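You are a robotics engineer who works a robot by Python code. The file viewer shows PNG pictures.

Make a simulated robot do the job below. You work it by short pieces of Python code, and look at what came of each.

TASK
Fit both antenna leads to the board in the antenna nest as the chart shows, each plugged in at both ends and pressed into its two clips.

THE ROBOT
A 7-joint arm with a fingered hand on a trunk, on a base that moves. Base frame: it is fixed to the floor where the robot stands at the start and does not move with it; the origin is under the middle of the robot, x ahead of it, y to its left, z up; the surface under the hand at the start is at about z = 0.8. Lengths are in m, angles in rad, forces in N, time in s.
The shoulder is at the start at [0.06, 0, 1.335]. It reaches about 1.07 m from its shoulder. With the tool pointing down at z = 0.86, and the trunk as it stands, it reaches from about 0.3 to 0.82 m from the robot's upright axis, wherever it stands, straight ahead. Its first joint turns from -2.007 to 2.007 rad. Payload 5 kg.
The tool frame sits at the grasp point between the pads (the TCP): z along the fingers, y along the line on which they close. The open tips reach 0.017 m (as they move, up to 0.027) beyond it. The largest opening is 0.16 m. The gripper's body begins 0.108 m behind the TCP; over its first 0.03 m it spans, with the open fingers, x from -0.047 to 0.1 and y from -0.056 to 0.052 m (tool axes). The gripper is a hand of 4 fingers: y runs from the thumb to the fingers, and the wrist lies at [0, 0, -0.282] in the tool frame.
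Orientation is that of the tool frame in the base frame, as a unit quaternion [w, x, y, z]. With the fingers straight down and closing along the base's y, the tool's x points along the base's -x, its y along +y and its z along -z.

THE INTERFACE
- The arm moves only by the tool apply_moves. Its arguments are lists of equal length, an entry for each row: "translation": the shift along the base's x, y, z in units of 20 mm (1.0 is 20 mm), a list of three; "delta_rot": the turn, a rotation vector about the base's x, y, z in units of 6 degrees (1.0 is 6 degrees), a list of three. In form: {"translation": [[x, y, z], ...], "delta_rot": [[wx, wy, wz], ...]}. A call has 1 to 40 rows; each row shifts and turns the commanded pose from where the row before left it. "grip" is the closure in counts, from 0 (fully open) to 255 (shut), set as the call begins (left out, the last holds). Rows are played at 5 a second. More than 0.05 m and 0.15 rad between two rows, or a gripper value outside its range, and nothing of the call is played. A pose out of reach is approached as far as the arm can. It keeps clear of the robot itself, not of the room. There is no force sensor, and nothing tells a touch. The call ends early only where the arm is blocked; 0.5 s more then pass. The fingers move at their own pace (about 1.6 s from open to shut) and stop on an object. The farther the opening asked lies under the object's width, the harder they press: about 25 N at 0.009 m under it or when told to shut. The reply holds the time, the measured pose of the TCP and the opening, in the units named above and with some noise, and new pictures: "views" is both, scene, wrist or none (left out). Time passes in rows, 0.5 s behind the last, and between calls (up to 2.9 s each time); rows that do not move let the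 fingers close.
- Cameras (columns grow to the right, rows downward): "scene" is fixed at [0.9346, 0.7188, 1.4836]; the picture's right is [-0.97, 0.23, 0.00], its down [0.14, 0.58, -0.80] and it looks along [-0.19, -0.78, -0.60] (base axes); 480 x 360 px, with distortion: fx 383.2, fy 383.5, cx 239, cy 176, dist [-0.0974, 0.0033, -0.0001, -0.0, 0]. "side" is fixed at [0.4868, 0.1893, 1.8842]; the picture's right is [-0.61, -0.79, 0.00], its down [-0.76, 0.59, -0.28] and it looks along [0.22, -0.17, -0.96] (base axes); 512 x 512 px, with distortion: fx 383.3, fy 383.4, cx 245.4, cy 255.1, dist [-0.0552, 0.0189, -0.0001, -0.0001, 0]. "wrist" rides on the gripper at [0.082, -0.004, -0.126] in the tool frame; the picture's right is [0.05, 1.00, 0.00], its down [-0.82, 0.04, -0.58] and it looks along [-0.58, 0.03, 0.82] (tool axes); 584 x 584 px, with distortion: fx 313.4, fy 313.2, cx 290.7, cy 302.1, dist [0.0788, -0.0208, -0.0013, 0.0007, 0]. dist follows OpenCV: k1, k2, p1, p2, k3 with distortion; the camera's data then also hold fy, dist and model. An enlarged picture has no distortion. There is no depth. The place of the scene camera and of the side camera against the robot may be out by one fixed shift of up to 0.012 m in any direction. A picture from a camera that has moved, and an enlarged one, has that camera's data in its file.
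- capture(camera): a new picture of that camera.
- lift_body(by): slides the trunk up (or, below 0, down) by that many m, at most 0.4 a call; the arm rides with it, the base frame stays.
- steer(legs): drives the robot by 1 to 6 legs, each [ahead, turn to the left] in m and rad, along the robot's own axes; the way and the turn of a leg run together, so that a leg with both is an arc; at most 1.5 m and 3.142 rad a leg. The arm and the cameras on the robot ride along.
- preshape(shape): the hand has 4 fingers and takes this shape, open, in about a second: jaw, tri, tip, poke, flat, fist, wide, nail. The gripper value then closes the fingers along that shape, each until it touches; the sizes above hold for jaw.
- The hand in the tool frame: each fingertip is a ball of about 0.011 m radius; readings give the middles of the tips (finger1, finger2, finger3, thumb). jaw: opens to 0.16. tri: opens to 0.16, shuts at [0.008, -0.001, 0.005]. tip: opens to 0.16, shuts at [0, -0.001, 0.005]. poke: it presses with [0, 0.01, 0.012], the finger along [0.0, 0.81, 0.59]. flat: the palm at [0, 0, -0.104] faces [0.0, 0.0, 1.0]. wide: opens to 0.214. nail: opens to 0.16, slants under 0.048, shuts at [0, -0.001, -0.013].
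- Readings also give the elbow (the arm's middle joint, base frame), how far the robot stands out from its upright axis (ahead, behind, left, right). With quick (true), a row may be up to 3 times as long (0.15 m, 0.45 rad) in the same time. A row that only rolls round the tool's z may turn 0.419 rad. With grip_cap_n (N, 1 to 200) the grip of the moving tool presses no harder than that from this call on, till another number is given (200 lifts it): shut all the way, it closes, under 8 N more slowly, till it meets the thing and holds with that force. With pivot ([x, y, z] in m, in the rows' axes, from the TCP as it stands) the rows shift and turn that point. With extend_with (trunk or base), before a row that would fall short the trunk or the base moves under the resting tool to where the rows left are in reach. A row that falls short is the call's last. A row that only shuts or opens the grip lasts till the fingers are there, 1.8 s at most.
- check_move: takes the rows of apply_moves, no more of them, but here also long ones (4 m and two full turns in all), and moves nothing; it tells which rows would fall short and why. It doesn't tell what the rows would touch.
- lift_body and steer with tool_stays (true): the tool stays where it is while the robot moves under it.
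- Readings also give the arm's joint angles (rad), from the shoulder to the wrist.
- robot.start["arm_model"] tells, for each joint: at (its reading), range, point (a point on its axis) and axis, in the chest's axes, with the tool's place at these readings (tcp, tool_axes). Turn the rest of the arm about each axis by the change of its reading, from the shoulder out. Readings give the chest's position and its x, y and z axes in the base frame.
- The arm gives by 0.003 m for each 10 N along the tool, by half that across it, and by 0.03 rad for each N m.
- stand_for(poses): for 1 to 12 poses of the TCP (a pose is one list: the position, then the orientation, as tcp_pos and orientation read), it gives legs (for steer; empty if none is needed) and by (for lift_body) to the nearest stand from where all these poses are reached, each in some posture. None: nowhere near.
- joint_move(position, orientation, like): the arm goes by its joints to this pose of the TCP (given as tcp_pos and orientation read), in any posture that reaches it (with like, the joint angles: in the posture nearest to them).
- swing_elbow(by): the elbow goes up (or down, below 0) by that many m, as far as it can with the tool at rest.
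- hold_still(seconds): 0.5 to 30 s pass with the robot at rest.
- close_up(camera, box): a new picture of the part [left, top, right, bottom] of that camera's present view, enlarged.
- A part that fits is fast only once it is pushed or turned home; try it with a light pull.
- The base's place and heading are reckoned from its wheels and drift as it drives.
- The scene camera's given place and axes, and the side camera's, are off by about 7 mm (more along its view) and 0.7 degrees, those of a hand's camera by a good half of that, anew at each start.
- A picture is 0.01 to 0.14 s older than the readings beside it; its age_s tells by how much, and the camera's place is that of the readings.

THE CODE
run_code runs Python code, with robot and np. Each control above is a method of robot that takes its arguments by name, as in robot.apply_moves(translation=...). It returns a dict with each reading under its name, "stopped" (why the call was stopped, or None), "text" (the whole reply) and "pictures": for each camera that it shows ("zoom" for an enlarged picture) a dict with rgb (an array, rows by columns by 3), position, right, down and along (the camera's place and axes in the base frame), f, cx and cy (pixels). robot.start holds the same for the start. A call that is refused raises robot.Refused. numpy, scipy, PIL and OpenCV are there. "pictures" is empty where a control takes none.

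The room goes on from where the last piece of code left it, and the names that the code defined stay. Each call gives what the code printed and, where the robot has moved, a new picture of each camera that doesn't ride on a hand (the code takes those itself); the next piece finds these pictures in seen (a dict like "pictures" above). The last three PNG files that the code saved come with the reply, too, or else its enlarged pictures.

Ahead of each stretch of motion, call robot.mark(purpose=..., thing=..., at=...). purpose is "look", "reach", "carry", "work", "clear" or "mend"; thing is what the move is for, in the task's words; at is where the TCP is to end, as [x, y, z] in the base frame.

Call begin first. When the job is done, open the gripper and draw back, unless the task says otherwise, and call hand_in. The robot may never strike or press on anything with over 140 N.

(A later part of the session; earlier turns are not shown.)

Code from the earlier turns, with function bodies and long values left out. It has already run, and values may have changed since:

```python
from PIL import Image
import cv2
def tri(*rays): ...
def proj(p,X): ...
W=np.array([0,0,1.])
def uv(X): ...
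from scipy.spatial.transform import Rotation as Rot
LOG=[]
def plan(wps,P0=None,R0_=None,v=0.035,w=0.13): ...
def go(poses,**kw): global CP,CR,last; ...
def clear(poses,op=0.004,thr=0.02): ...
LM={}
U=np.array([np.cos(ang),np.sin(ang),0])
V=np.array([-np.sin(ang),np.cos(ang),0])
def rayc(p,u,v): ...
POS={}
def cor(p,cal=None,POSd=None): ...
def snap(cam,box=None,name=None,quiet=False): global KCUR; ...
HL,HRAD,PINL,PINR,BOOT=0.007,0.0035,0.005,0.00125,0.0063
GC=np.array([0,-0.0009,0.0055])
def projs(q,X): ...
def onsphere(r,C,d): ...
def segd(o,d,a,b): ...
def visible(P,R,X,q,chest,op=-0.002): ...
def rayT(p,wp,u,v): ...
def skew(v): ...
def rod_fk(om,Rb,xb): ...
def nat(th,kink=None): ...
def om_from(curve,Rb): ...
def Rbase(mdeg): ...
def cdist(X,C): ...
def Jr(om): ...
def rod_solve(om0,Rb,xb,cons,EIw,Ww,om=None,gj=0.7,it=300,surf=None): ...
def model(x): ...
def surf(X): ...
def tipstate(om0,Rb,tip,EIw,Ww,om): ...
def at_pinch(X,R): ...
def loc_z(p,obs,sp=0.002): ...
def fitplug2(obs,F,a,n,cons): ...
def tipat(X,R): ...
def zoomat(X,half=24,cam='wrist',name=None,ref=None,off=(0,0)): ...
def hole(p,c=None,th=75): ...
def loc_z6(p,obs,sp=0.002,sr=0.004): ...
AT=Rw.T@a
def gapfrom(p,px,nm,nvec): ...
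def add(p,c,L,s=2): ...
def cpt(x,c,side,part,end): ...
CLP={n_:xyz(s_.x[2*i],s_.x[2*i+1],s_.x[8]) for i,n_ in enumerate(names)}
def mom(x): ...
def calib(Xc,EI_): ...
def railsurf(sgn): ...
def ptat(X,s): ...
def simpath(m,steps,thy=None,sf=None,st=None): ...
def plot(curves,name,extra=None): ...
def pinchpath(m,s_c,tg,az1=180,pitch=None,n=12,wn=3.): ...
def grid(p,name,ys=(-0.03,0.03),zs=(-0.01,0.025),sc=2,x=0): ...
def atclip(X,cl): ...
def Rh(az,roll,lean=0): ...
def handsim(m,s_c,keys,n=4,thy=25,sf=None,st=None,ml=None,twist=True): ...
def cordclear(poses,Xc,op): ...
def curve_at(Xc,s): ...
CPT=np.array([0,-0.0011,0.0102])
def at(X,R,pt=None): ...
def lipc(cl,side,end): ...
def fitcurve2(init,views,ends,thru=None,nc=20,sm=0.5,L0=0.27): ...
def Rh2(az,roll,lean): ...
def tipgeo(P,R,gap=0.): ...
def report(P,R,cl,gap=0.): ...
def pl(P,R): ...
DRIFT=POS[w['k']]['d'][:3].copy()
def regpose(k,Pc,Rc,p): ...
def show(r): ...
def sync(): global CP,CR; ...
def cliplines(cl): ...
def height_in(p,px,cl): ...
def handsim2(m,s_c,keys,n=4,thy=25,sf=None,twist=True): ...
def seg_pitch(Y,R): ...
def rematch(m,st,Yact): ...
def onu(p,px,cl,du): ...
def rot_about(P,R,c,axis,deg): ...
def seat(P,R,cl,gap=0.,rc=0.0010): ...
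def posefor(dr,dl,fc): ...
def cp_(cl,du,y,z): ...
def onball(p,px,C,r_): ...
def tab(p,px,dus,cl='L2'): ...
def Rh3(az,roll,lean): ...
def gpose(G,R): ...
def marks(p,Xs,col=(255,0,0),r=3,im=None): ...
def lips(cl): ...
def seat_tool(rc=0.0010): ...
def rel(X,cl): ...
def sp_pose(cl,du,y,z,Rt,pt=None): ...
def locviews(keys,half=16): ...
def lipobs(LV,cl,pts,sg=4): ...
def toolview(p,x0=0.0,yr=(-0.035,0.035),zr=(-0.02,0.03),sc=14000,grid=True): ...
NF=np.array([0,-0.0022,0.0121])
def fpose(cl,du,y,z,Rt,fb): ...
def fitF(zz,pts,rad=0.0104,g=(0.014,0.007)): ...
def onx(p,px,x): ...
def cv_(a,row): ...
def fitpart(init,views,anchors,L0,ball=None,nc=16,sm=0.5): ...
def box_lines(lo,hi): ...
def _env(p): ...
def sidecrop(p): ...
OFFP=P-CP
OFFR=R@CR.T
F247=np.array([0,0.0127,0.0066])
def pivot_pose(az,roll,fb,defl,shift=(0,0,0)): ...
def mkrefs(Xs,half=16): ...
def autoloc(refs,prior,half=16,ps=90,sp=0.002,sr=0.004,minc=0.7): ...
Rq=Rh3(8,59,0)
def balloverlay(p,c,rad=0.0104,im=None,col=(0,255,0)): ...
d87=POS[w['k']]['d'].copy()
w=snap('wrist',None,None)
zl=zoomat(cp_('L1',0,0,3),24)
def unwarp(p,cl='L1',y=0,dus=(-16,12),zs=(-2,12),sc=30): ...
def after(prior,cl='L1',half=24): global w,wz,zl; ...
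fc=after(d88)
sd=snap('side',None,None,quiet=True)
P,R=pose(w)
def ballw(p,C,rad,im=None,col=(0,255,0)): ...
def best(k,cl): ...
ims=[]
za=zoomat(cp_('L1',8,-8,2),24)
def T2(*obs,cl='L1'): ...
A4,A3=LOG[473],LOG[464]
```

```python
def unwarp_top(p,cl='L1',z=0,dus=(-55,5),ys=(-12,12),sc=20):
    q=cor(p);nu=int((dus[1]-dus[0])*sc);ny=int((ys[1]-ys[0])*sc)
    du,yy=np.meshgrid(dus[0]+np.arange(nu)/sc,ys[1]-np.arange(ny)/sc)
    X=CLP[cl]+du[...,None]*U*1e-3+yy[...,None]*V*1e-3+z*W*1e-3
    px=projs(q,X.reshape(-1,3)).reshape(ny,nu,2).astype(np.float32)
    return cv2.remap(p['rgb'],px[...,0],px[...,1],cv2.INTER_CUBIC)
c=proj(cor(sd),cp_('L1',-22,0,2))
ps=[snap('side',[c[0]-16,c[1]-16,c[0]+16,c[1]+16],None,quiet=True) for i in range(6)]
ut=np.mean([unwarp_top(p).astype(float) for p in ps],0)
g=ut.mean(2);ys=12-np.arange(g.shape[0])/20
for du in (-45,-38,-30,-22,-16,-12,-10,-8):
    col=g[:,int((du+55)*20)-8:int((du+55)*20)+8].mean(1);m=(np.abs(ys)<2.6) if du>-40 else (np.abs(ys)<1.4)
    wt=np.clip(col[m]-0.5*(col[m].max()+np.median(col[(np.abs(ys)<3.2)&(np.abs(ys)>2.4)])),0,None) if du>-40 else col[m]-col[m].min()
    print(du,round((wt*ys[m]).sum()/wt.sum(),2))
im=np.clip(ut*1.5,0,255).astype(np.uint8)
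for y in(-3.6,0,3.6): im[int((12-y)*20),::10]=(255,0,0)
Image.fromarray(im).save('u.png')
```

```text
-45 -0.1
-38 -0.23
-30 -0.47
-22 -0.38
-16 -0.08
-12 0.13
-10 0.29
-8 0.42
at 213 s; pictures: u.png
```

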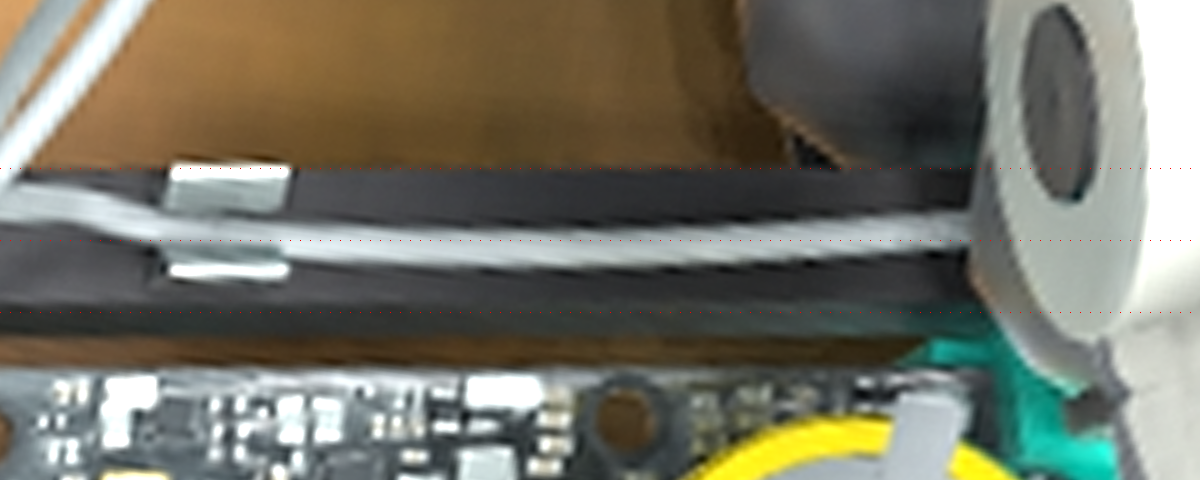

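```python
z89=zl;d89=POS[w['k']]['d'].copy()
ps=plan([(*fpose('L1',0.8,3.4,7.0,Rq,F247),0.0016),(*fpose('L1',4.5,3.2,7.0,Rq,F247),0.0008),(*fpose('L1',9.0,3.0,6.4,Rq,F247),0.0008)])
print(len(ps));clear(ps[-1:],0.006,0.006)
go(ps,grip_cap_n=16)
fc=after(d87)
Image.fromarray(np.vstack([unwarp(z89,zs=(-2,9)),unwarp(zl,zs=(-2,9))])).save('u.png')
```

```text
15
clear {('nails', 'frame'): (-0.0038, 0), ('nails', 'board'): (-0.0001, 0), ('thtip', 'frame'): (0.0019, 0), ('ftip', 'frame'): (-0.0057, 0), ('ftip', 'board'): (-0.0009, 0), ('th', 'tray'): (-0.0047, 0)}
t 216.3 stopped None uv [0.0892 0.0515 0.85  ] err mm [-0.8  1.5  5.5] deg [-0.41  0.2   0.15]
 open 0.0038 tips [[0.0299, 0.125, -0.0157], [0.0001, 0.0111, 0.006], [-0.0301, 0.1236, -0.0149], [-0.0003, -0.0151, 0.0037]] q [-0.691, 1.66, -0.545, 0.927, -0.602, 1.684, 1.922] elbow [-0.17  0.13  1.26]
pose 90 reading-chain [-0.8  1.5  5.5] cam-chain [-2.7  2.2  5.1] [-0.41  0.2   0.15]
match [0.83, 0.84, 0.8, 0.91, 0.72]
loc [ 1.09  1.05  3.06 -4.16 -2.77 -6.67] [ 0.9 -1.1  2.2 -1.9  0.3 -1.1 -0.4  1.5 -3.4  2.7]
defl [-1.  -0.3  5.9]
F by reading [ 7.9  2.8 11.9]
at 216 s; pictures: scene, side, m.png, u.png
```

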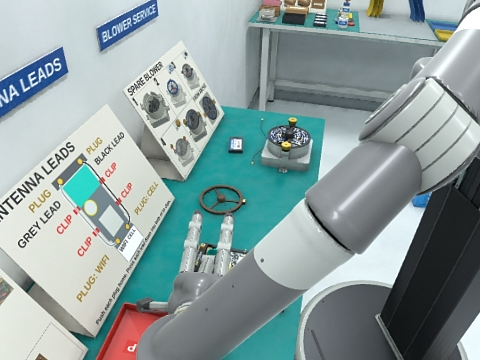

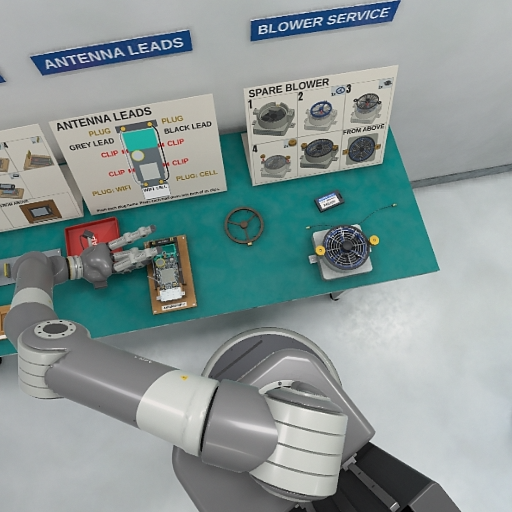

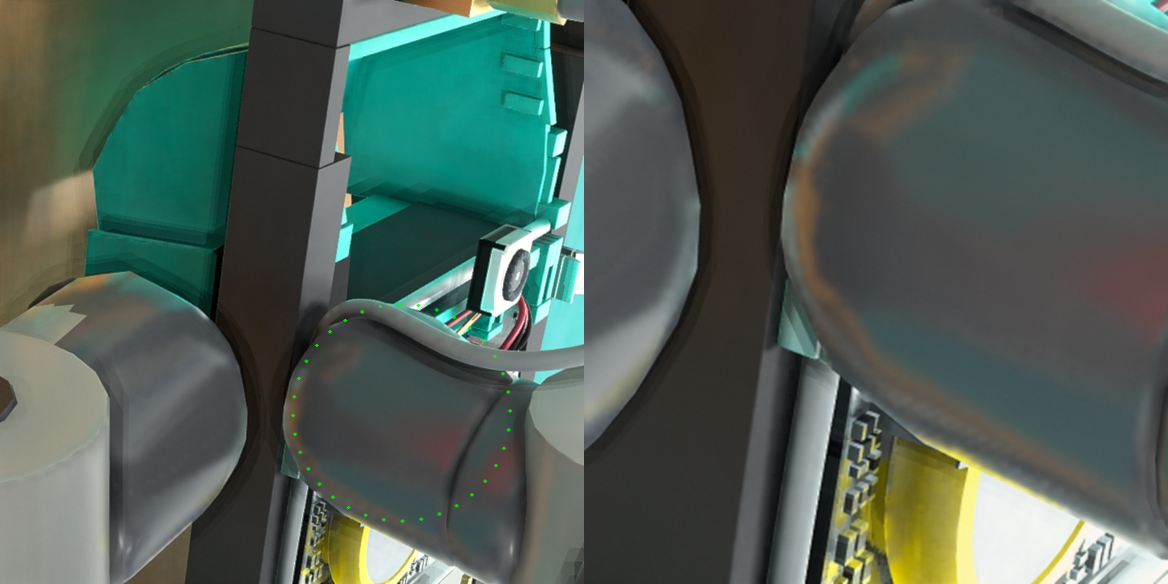

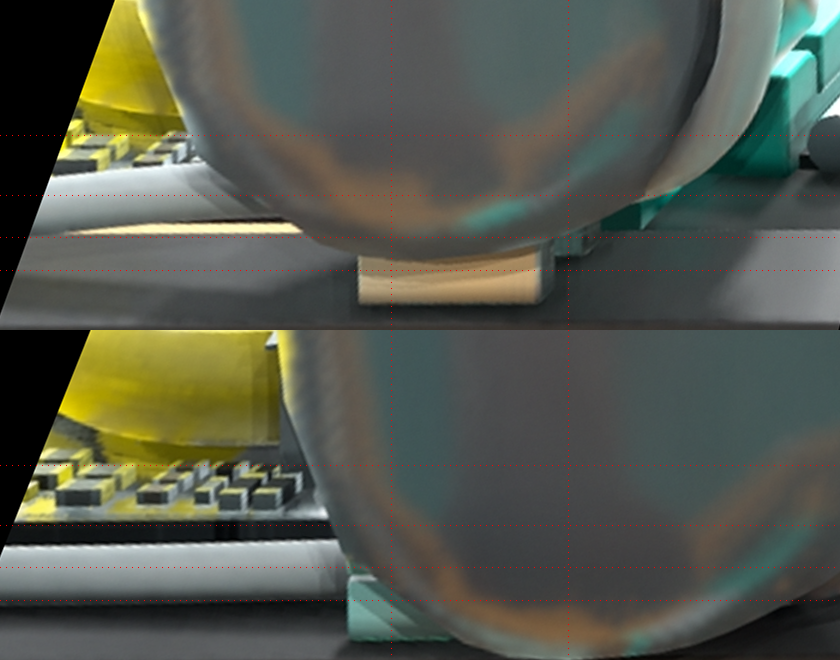

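```python
R1_=Rh3(8,42,0)
ps=plan([(*fpose('L1',6,2.0,15,Rq,F247),0.005),(*fpose('L1',-6,3,30,Rh3(8,52,0),F247),0.012),(*fpose('L1',-18,4,50,R1_,F247),0.02)])
print(len(ps));clear(ps[2:],0.012,0.006)
robot.mark(purpose='clear',thing='grey lead',at=[float(x) for x in ps[-1][0]-DRIFT])
go(ps,grip=236)
w=snap('wrist',None,'w.png',quiet=True)
POS[w['k']]['d']=np.r_[OFFP,Rot.from_matrix(OFFR).as_rotvec()]*0.7
LV=locviews(['L1','L2','antL','R1','R2','wifi'],half=16)
```

```text
6
clear {('thtip', 'frame'): (0.0044, 0)}
t 218.0 stopped None uv [0.063  0.0529 0.8939] err mm [-0.4 -0.1  1.9] deg [ 0.3  -0.    0.19]
 open 0.0117 tips [[0.0299, 0.125, -0.0157], [0.0, 0.016, 0.0066], [-0.0301, 0.1236, -0.0149], [0.0001, -0.0191, 0.0035]] q [-0.702, 1.272, -0.438, 1.44, -0.415, 1.182, 2.08] elbow [-0.18  0.13  1.41]
pose 91 reading-chain [-0.4 -0.1  1.9] cam-chain [-2.7  1.4  1.6] [ 0.3  -0.    0.19]
at 218 s; pictures: scene, side, w.png, m.png
```

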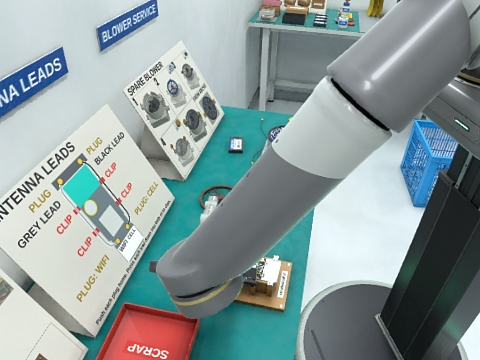

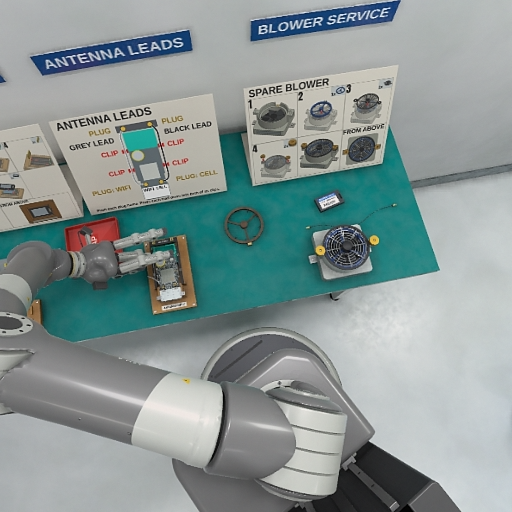

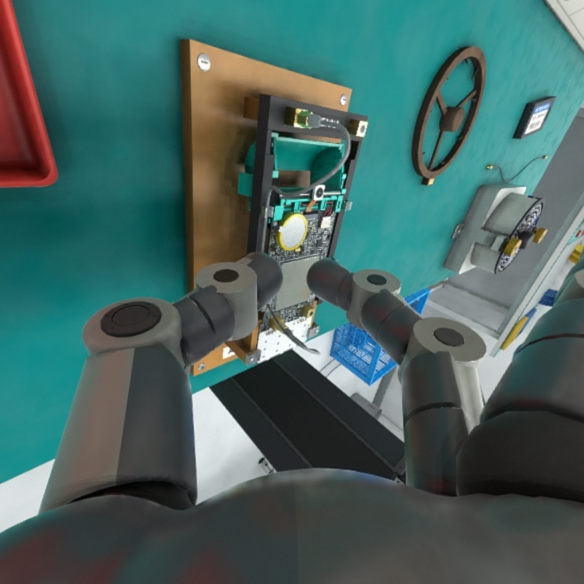

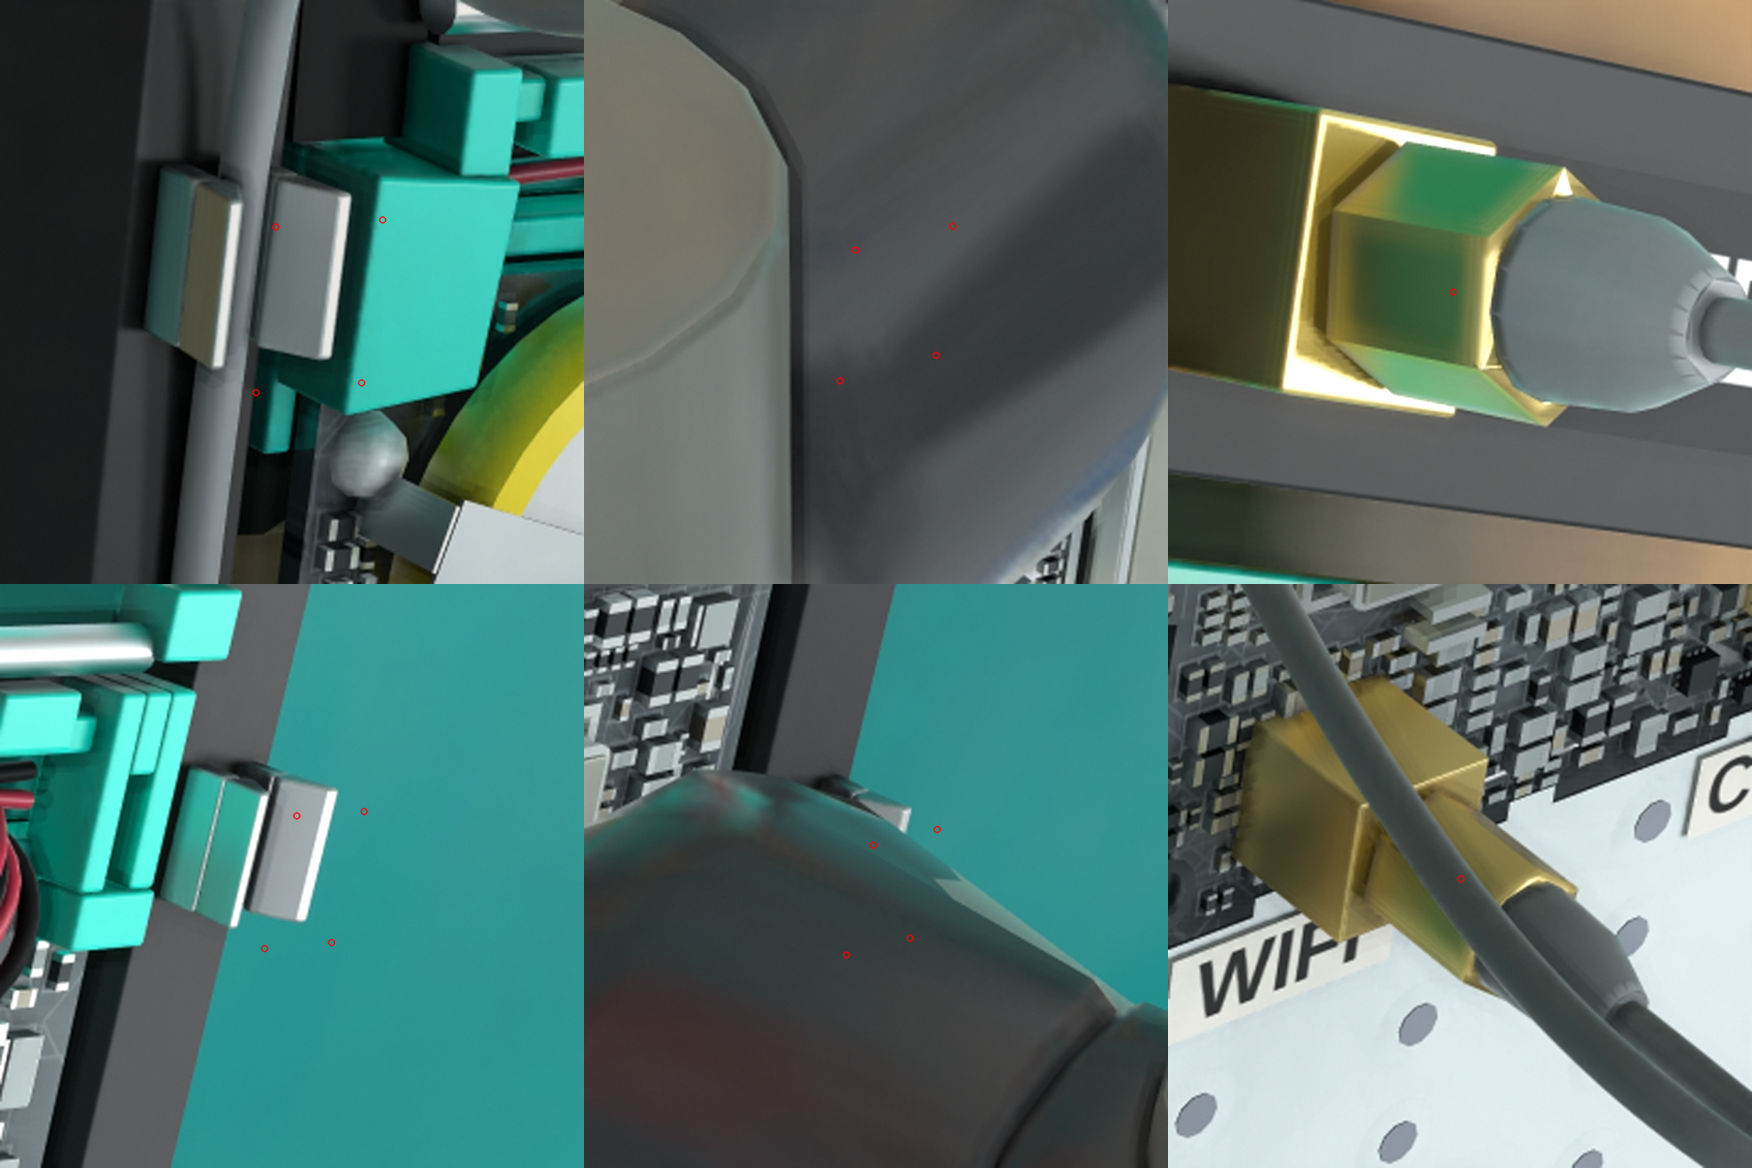

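```python
loc_z6(w,lipobs(LV,'L1',{(1,1):(236,199),(1,-1):(218,366),(-1,1):(344,194),(-1,-1):(325,357)})+lipobs(LV,'R1',{(1,1):(263,792),(1,-1):(234,925),(-1,1):(332,789),(-1,-1):(301,919)}))
s1=snap('side',[125,220,210,320],'s1.png')
w1=snap('wrist',[230,80,390,240],'w1.png')
s2=snap('side',[285,185,415,295],'s2.png')
```

```text
loc [ 0.44  0.77  1.05 -0.54 -0.27  2.59] [ 0.2  0.4 -0.1  0.   0.1 -0.1 -0.3 -0.1  0.5  0.  -0.3 -0.   0.2 -0.3 -0.2 -0. ]
s1.png side id 558 f 1949.9 c 654.2 179.6
w1.png wrist id 559 f 1155.1 c 222.3 800.4
s2.png side id 560 f 1486.2 c -153.9 315.1
at 218 s; pictures: s1.png, w1.png, s2.png
```

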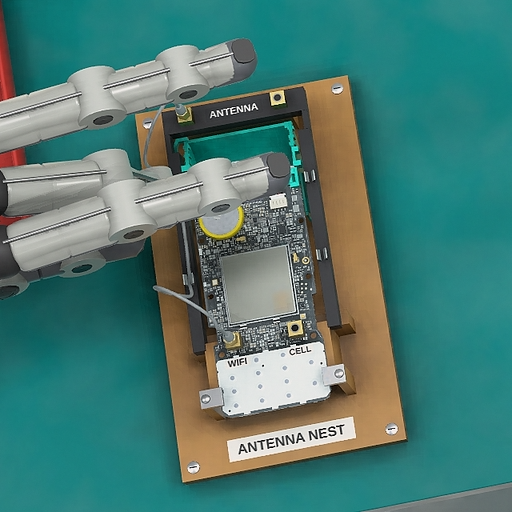

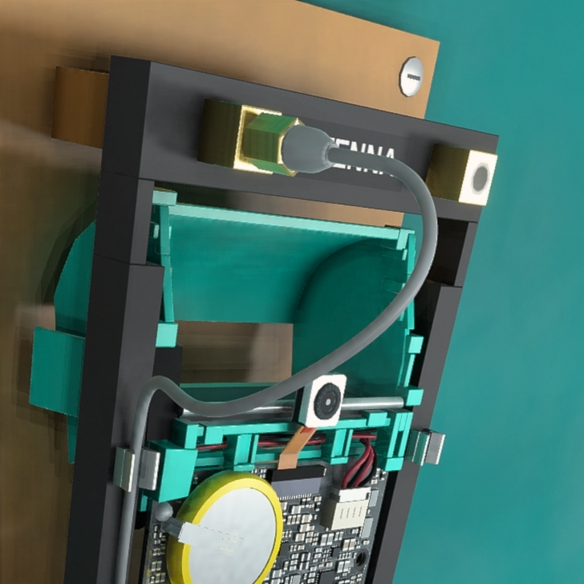

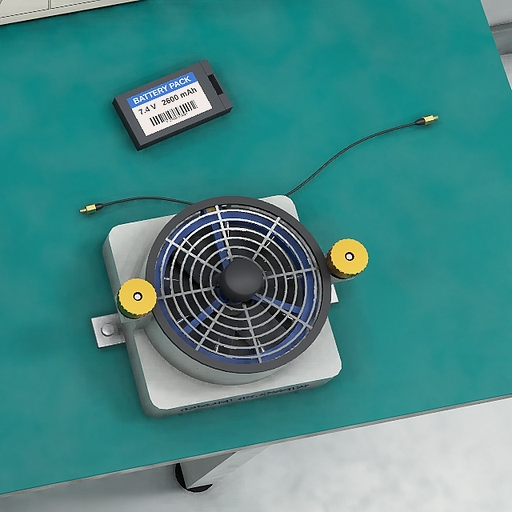

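```python
for k in sorted(POS):
    if k>55: continue
    P_,R_=POS[k]['P']+POS[k]['d'][:3],POS[k]['R']
    ids=[p['id'] for p in LOG if p.get('k')==k]
    f=lambda a:np.array([a@U,a@V,a[2]]).round(2).tolist()
    print(k,POS[k].get('t'),uv(P_).round(3).tolist(),'x',f(R_[:,0]),'z',f(R_[:,2]),ids[:1],len(ids))
print(GC,AT if 'AT' in globals() else None,CPT,PINL,HL,BOOT,HRAD)
print({k:uv(v).round(4).tolist() for k,v in LM.items()})
```

```text
0 None [0.103, -0.565, 1.091] x [-0.89, -0.45, -0.0] z [0.0, 0.0, -1.0] [0] 4
1 None [0.132, -0.148, 0.998] x [-0.24, 0.88, 0.42] z [-0.11, 0.41, -0.91] [4] 15
2 None [-0.033, -0.123, 0.838] x [0.97, 0.26, 0.0] z [0.0, -0.01, -1.0] [19] 5
3 None [-0.032, -0.122, 0.8] x [0.97, 0.26, 0.0] z [0.0, -0.01, -1.0] [24] 2
4 16.8 [-0.032, -0.122, 0.798] x [0.97, 0.26, 0.0] z [0.0, -0.01, -1.0] [26] 1
5 17.4 [-0.031, -0.122, 0.797] x [0.97, 0.26, 0.0] z [0.01, -0.01, -1.0] [27] 1
6 18.3 [-0.031, -0.122, 0.797] x [0.97, 0.26, 0.0] z [0.01, -0.01, -1.0] [28] 2
7 20.3 [-0.012, -0.123, 0.886] x [0.97, 0.26, 0.0] z [0.01, -0.01, -1.0] [30] 6
8 23.9 [0.13, 0.013, 1.056] x [1.0, -0.0, -0.0] z [-0.0, -0.0, -1.0] [36] 3
9 28.2 [-0.067, 0.005, 0.875] x [1.0, -0.0, -0.0] z [-0.0, 0.0, -1.0] [39] 6
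10 31.9 [0.124, 0.005, 1.085] x [1.0, -0.0, 0.0] z [0.0, 0.0, -1.0] [45] 3
11 37.9 [-0.084, 0.009, 0.88] x [1.0, -0.0, -0.0] z [-0.0, 0.0, -1.0] [48] 5
12 39.7 [-0.095, 0.005, 0.85] x [0.94, -0.0, 0.34] z [0.34, 0.0, -0.94] [53] 4
13 44.0 [-0.086, 0.001, 0.93] x [0.98, 0.0, 0.21] z [0.21, -0.0, -0.98] [57] 6
14 47.8 [0.172, -0.01, 0.846] x [1.0, -0.0, -0.0] z [-0.0, 0.0, -1.0] [63] 3
15 49.1 [0.173, -0.012, 0.817] x [1.0, -0.0, 0.0] z [0.0, 0.0, -1.0] [66] 3
16 49.8 [0.172, -0.011, 0.816] x [1.0, -0.0, 0.0] z [0.0, 0.0, -1.0] [69] 1
17 50.5 [0.172, -0.011, 0.819] x [1.0, -0.0, 0.0] z [0.0, -0.0, -1.0] [70] 1
18 52.0 [0.172, -0.011, 0.819] x [1.0, -0.0, 0.0] z [0.0, -0.0, -1.0] [71] 1
19 54.9 [0.131, 0.023, 0.887] x [0.49, -0.7, -0.52] z [-0.3, 0.42, -0.86] [72] 6
20 56.7 [0.135, 0.023, 0.876] x [0.45, -0.71, -0.55] z [-0.36, 0.42, -0.83] [78] 2
21 57.8 [0.134, 0.022, 0.871] x [0.45, -0.71, -0.55] z [-0.36, 0.42, -0.83] [80] 2
22 58.9 [0.134, 0.022, 0.869] x [0.45, -0.7, -0.55] z [-0.36, 0.42, -0.83] [82] 2
23 59.7 [0.135, 0.022, 0.864] x [0.45, -0.7, -0.55] z [-0.36, 0.42, -0.83] [84] 2
24 61.4 [0.135, 0.021, 0.87] x [0.45, -0.71, -0.55] z [-0.36, 0.42, -0.83] [86] 2
25 64.6 [0.164, -0.016, 0.92] x [0.45, -0.71, -0.55] z [-0.36, 0.42, -0.83] [88] 5
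26 67.7 [-0.059, -0.032, 0.854] x [0.99, 0.09, 0.05] z [0.05, 0.0, -1.0] [93] 3
27 68.9 [-0.057, -0.036, 0.826] x [0.99, 0.09, 0.05] z [0.05, 0.01, -1.0] [96] 2
28 70.6 [-0.054, -0.036, 0.828] x [0.99, 0.09, 0.05] z [0.05, 0.01, -1.0] [98] 2
29 None [-0.008, -0.001, 0.914] x [-0.55, -0.43, -0.72] z [0.66, 0.3, -0.69] [100] 3
30 76.5 [-0.026, -0.002, 0.908] x [-0.38, -0.65, -0.66] z [0.58, 0.38, -0.72] [103] 9
31 89.1 [-0.044, -0.0, 0.975] x [0.46, -0.84, -0.28] z [0.23, 0.42, -0.88] [112] 6
32 91.1 [-0.043, -0.014, 0.888] x [0.61, -0.79, 0.0] z [0.0, 0.0, -1.0] [118] 3
33 92.3 [-0.047, -0.01, 0.87] x [0.61, -0.79, 0.0] z [0.0, 0.0, -1.0] [121] 1
34 93.6 [-0.047, -0.01, 0.87] x [0.61, -0.79, 0.0] z [0.0, 0.0, -1.0] [122] 2
35 97.8 [-0.004, 0.009, 0.916] x [0.55, -0.32, 0.77] z [0.67, -0.38, -0.64] [124] 6
36 101.6 [-0.008, 0.023, 0.914] x [0.37, 0.74, 0.56] z [0.86, -0.05, -0.51] [130] 3
37 103.7 [-0.016, 0.007, 0.91] x [-0.12, 0.82, 0.56] z [0.73, 0.45, -0.51] [133] 6
38 108.4 [-0.065, -0.001, 0.857] x [0.99, 0.05, 0.1] z [0.1, 0.01, -0.99] [139] 5
39 109.5 [-0.074, -0.004, 0.846] x [0.99, 0.05, 0.1] z [0.1, 0.01, -0.99] [144] 1
40 110.6 [-0.073, -0.004, 0.847] x [0.99, 0.05, 0.1] z [0.1, 0.01, -0.99] [145] 12
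41 113.5 [-0.08, 0.004, 0.828] x [0.96, 0.05, -0.26] z [-0.26, -0.01, -0.97] [157] 6
42 114.4 [-0.083, 0.006, 0.82] x [0.96, 0.05, -0.26] z [-0.26, -0.01, -0.97] [163] 6
43 116.4 [-0.082, 0.007, 0.82] x [0.96, 0.05, -0.26] z [-0.26, -0.01, -0.97] [169] 5
44 119.2 [0.003, 0.017, 0.886] x [0.98, 0.03, -0.2] z [-0.19, -0.07, -0.98] [174] 7
45 120.1 [0.002, 0.019, 0.876] x [0.98, 0.03, -0.21] z [-0.21, -0.07, -0.98] [181] 4
46 121.3 [0.002, 0.019, 0.871] x [0.98, 0.03, -0.21] z [-0.21, -0.07, -0.98] [185] 4
47 122.3 [0.001, 0.019, 0.866] x [0.98, 0.03, -0.21] z [-0.21, -0.07, -0.98] [189] 4
48 123.6 [0.002, 0.019, 0.87] x [0.98, 0.03, -0.21] z [-0.21, -0.07, -0.98] [193] 9
49 126.9 [-0.012, 0.041, 0.976] x [1.0, 0.05, -0.09] z [-0.09, -0.0, -1.0] [202] 6
50 129.2 [0.045, 0.095, 0.928] x [0.8, 0.6, -0.1] z [0.01, -0.19, -0.98] [208] 4
51 130.9 [0.044, 0.095, 0.926] x [0.8, 0.6, -0.1] z [0.01, -0.19, -0.98] [212] 7
52 132.8 [0.028, 0.04, 0.887] x [1.0, -0.0, -0.0] z [-0.0, -0.26, -0.97] [219] 8
53 156.3 [0.031, 0.035, 0.887] x [1.0, -0.02, 0.0] z [-0.0, -0.25, -0.97] [227] 3
54 158.2 [0.029, 0.042, 0.867] x [0.87, -0.0, -0.5] z [-0.45, -0.45, -0.77] [230] 8
55 159.2 [0.028, 0.042, 0.861] x [0.87, -0.0, -0.5] z [-0.45, -0.45, -0.77] [238] 3
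[ 0.     -0.0009  0.0055] [ 0.21   -0.0664  0.9754] [ 0.     -0.0011  0.0102] 0.004810020821461146 0.0068949272893391814 0.006174462844837346 0.0034888478478657297
{'antL': [0.1312, 0.0272, 0.8537], 'antR': [0.1312, -0.025, 0.8538], 'b1boot': [0.1076, -0.4384, 0.8046], 'b1tip': [0.1068, -0.4171, 0.8007], 'b2boot': [0.1291, -0.6951, 0.7985], 'b2tip': [0.1296, -0.7127, 0.8029], 'cam': [0.0948, 0.0017, 0.8533], 'cell': [-0.0001, -0.016, 0.8537], 'clampL': [-0.0283, 0.0369, 0.849], 'clampR': [-0.0281, -0.0351, 0.849], 'gfboot': [0.2342, -0.0824, 0.8026], 'gftip': [0.2531, -0.0795, 0.8024], 'gnboot': [-0.0216, -0.1202, 0.8022], 'gntip': [-0.0404, -0.1229, 0.8023], 'knobL': [0.0097, -0.4229, 0.8873], 'knobR': [0.0098, -0.5767, 0.8871], 'ring': [0.0378, -0.0261, 0.8457], 'sFL': [0.1461, 0.0564, 0.8097], 'sFR': [0.1461, -0.0537, 0.8094], 'sNL': [-0.0564, 0.0559, 0.8096], 'sNR': [-0.0562, -0.0543, 0.8094], 'wifi': [-0.0001, 0.018, 0.8537]}
at 218 s; pictures: none, as the robot has not moved
```

```python
for i in range(24,57): print(i,LOG[i].get('k'),LOG[i]['cam'],int(LOG[i]['f']),LOG[i]['rgb'].shape,end=' | ')
def mosaic(ids,n=3,name='m.png',s=584):
    ims=[cv2.resize((LOG[i] if isinstance(i,(int,np.integer)) else i)['rgb'] if not isinstance(i,np.ndarray) else i,(s,s)) for i in ids]
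    while len(ims)%n: ims.append(np.zeros_like(ims[0]))
    Image.fromarray(np.vstack([np.hstack(ims[i:i+n]) for i in range(0,len(ims),n)])).save(name)
mosaic([27,28,29,30,31,32])
mosaic([33,34,35,57,58,59],name='u.png')
```

```text
24 3 wrist 1911 (584, 584, 3) | 25 3 scene 3006 (358, 480, 3) | 26 4 wrist 1911 (584, 584, 3) | 27 5 wrist 1911 (584, 584, 3) | 28 6 wrist 1911 (584, 584, 3) | 29 6 wrist 641 (584, 584, 3) | 30 7 wrist 1911 (584, 584, 3) | 31 7 wrist 313 (584, 584, 3) | 32 7 scene 1130 (358, 480, 3) | 33 7 scene 3026 (358, 480, 3) | 34 7 side 4341 (512, 512, 3) | 35 7 scene 3024 (358, 480, 3) | 36 8 wrist 313 (584, 584, 3) | 37 8 scene 711 (358, 480, 3) | 38 8 side 1389 (512, 512, 3) | 39 9 wrist 313 (584, 584, 3) | 40 9 scene 1206 (358, 480, 3) | 41 9 scene 2446 (358, 480, 3) | 42 9 side 2294 (512, 512, 3) | 43 9 wrist 941 (584, 584, 3) | 44 9 scene 2246 (358, 480, 3) | 45 10 wrist 933 (584, 584, 3) | 46 10 scene 1040 (358, 480, 3) | 47 10 scene 2983 (358, 480, 3) | 48 11 side 2294 (512, 512, 3) | 49 11 scene 1206 (358, 480, 3) | 50 11 scene 2446 (358, 480, 3) | 51 11 side 5654 (512, 512, 3) | 52 11 scene 5487 (358, 480, 3) | 53 12 side 5654 (512, 512, 3) | 54 12 scene 5487 (358, 480, 3) | 55 12 scene 1128 (358, 480, 3) | 56 12 side 1855 (512, 512, 3) |
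at 218 s; pictures: m.png, u.png
```

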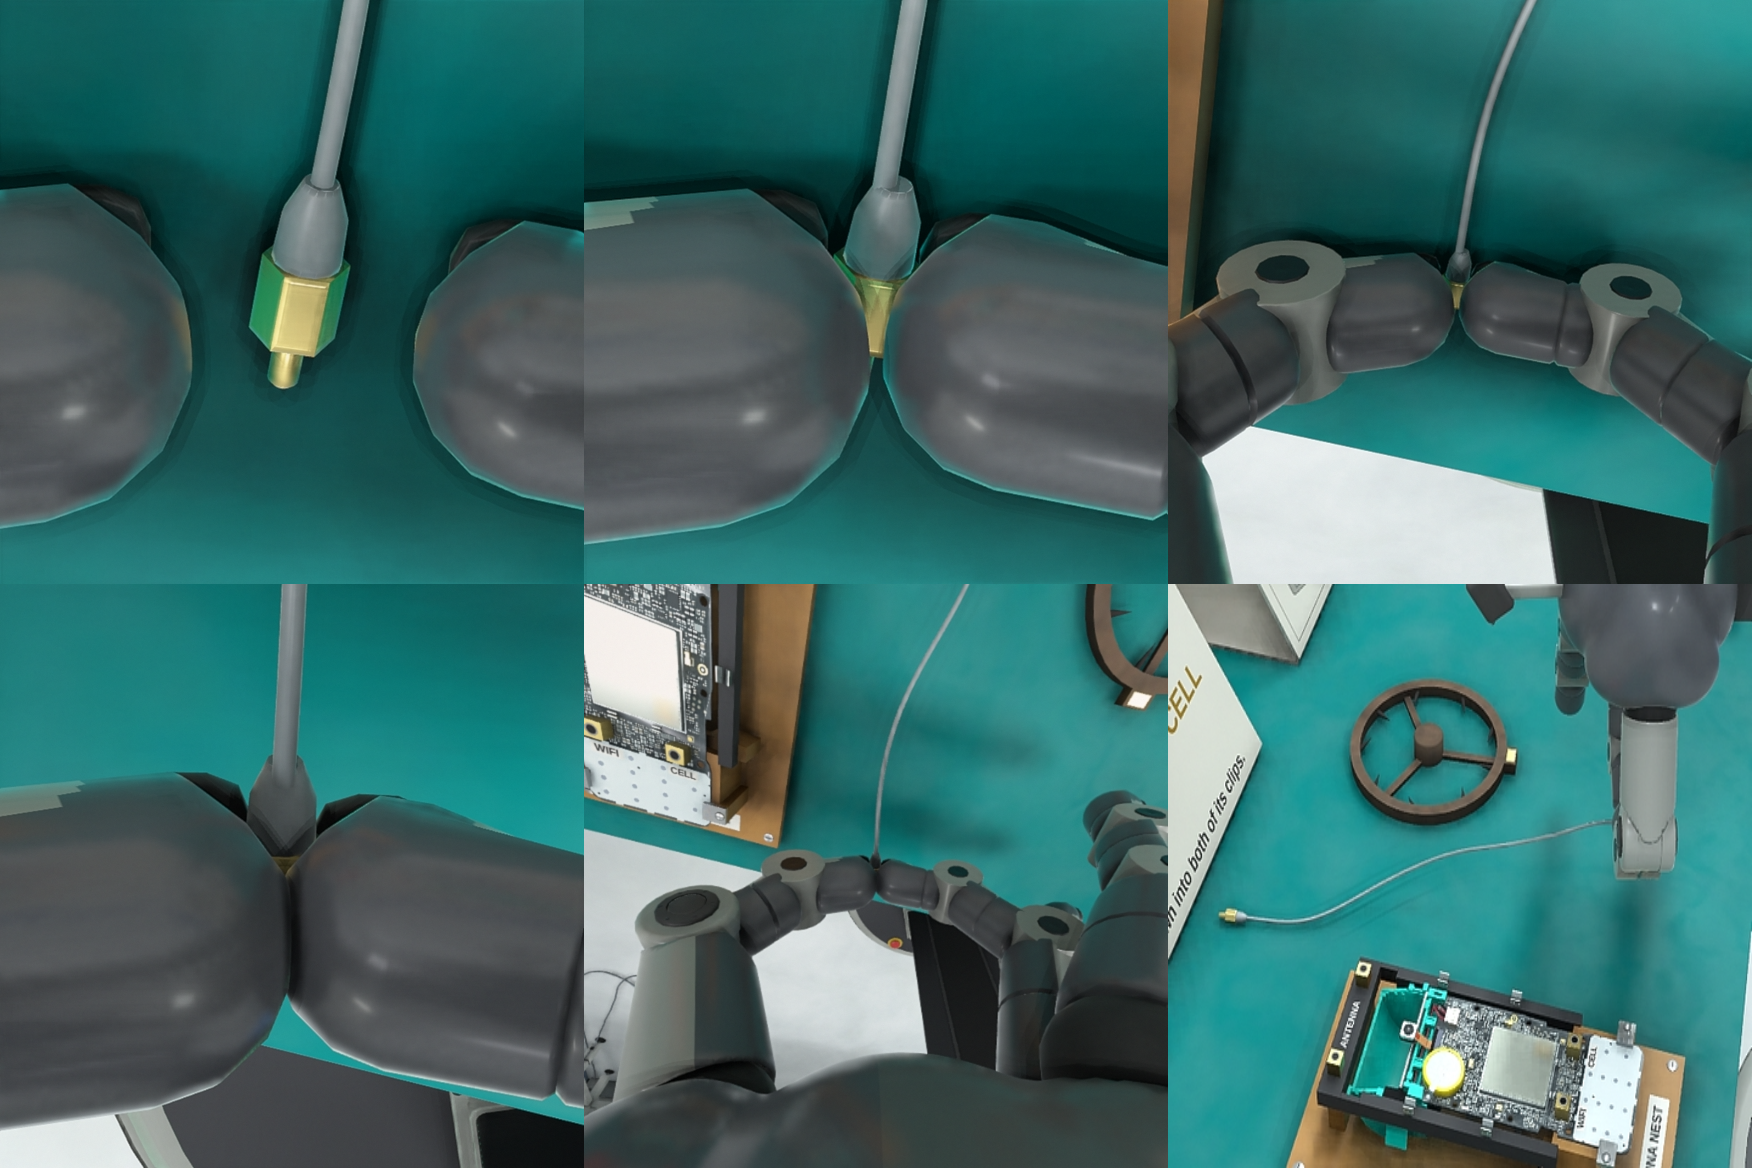

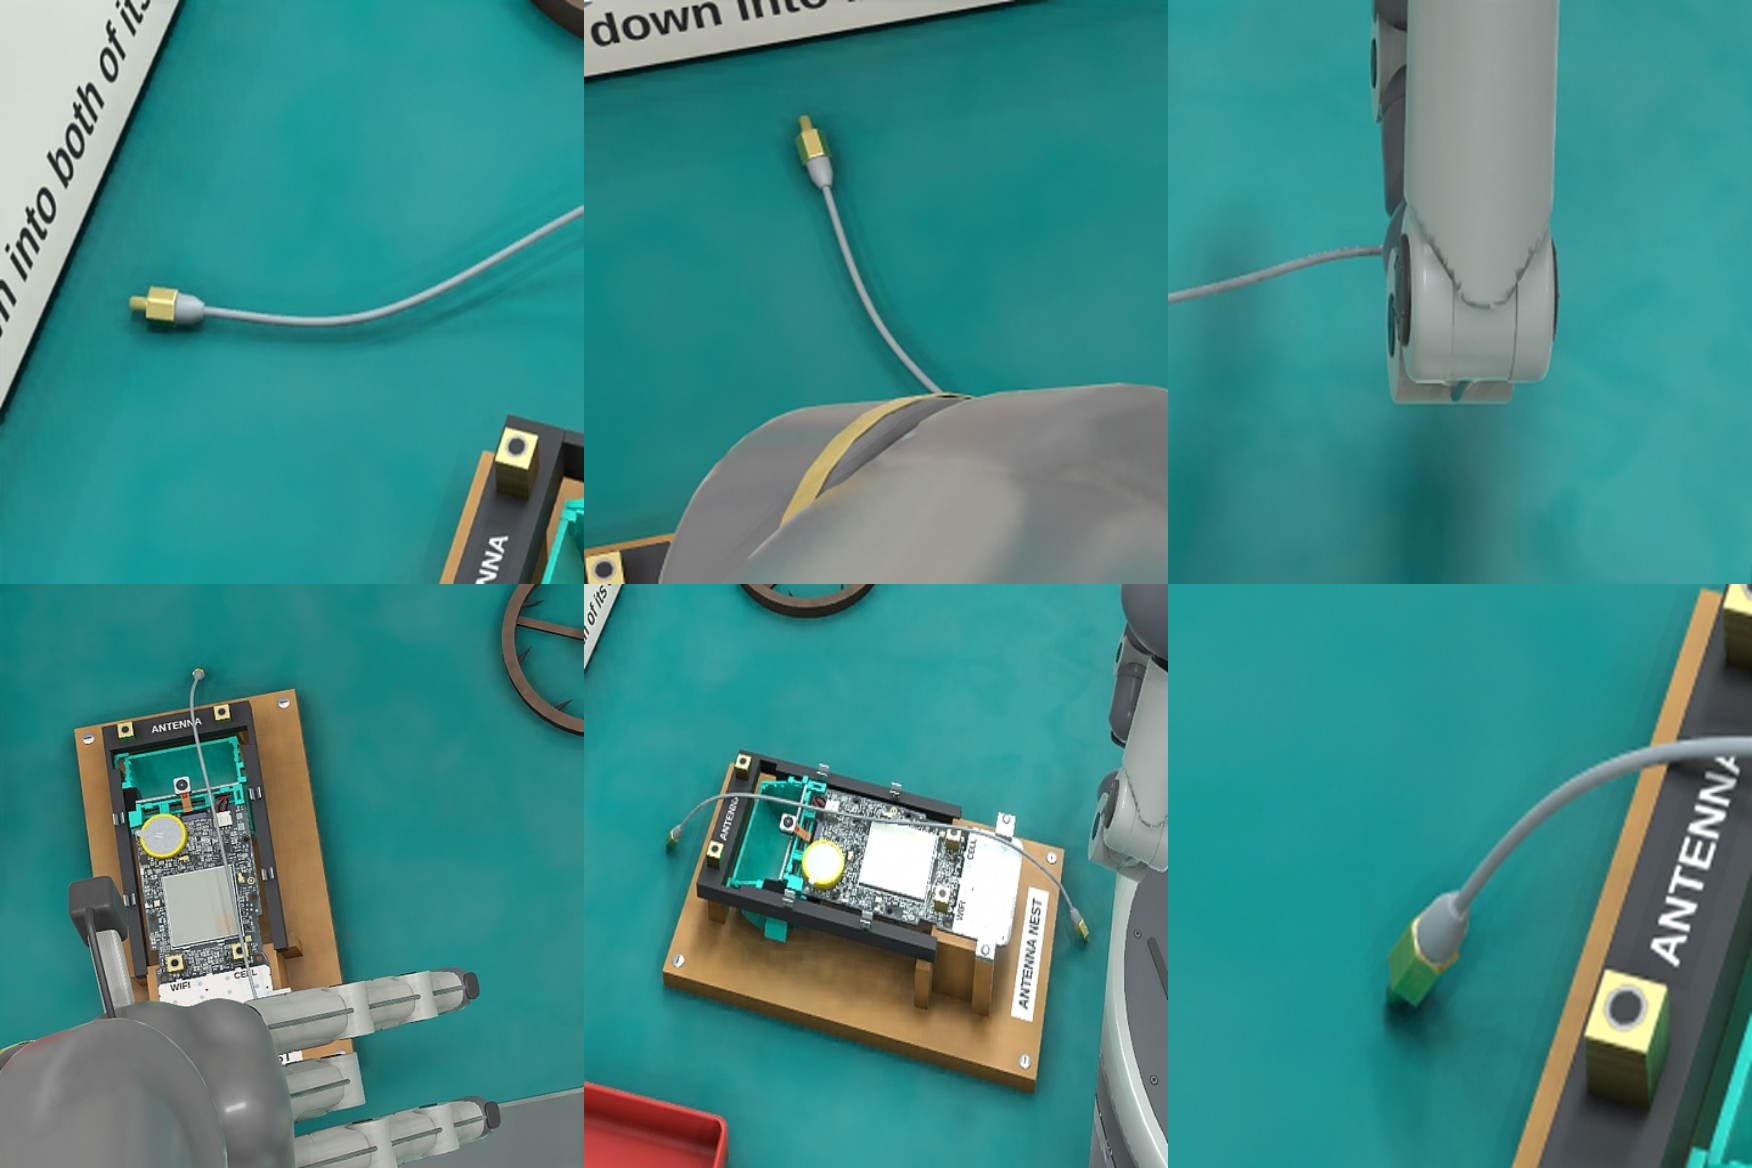

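```python
for i in list(range(60,100))+list(range(139,165)): print(i,LOG[i].get('k'),LOG[i]['cam'],int(LOG[i]['f']),end=' | ')
sel=[i for i in range(60,100) if LOG[i]['cam']!='wrist' and LOG[i]['f']<3200]
print(sel);mosaic(sel[:12],n=4,s=440)
sel2=[i for i in range(139,163) if LOG[i]['cam']!='wrist' or LOG[i]['f']<1500]
print(sel2);mosaic(sel2[:12],n=4,s=440,name='u.png')
```

```text
60 13 side 5654 | 61 13 scene 5487 | 62 13 wrist 1025 | 63 14 wrist 1024 | 64 14 wrist 1911 | 65 14 scene 2246 | 66 15 wrist 1911 | 67 15 scene 3354 | 68 15 wrist 1911 | 69 16 wrist 1911 | 70 17 wrist 1911 | 71 18 wrist 1911 | 72 19 wrist 1225 | 73 19 scene 3738 | 74 19 scene 1119 | 75 19 wrist 1911 | 76 19 scene 5487 | 77 19 wrist 1930 | 78 20 wrist 1911 | 79 20 scene 5487 | 80 21 wrist 1911 | 81 21 scene 5487 | 82 22 wrist 1911 | 83 22 scene 5487 | 84 23 wrist 1911 | 85 23 scene 5487 | 86 24 wrist 1911 | 87 24 scene 5487 | 88 25 scene 1128 | 89 25 scene 5487 | 90 25 side 5654 | 91 25 side 2291 | 92 25 scene 2995 | 93 26 wrist 1023 | 94 26 wrist 1911 | 95 26 scene 2220 | 96 27 wrist 1911 | 97 27 scene 3500 | 98 28 wrist 1911 | 99 28 scene 3500 | 139 38 scene 1204 | 140 38 scene 4428 | 141 38 side 1851 | 142 38 wrist 313 | 143 38 wrist 1023 | 144 39 scene 4428 | 145 40 scene 1204 | 146 40 wrist 1024 | 147 40 wrist 1909 | 148 40 scene 5487 | 149 40 wrist 313 | 150 40 wrist 1192 | 151 40 wrist 1117 | 152 40 wrist 313 | 153 40 scene 1494 | 154 40 side 1948 | 155 40 wrist 1909 | 156 40 scene 3492 | 157 41 wrist 313 | 158 41 wrist 1909 | 159 41 scene 3492 | 160 41 wrist 3816 | 161 41 wrist 3879 | 162 41 wrist 3899 | 163 42 wrist 3816 | 164 42 wrist 313 | [65, 74, 88, 91, 92, 95]
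[139, 140, 141, 142, 143, 144, 145, 146, 148, 149, 150, 151, 152, 153, 154, 156, 157, 159]
at 218 s; pictures: m.png, u.png
```

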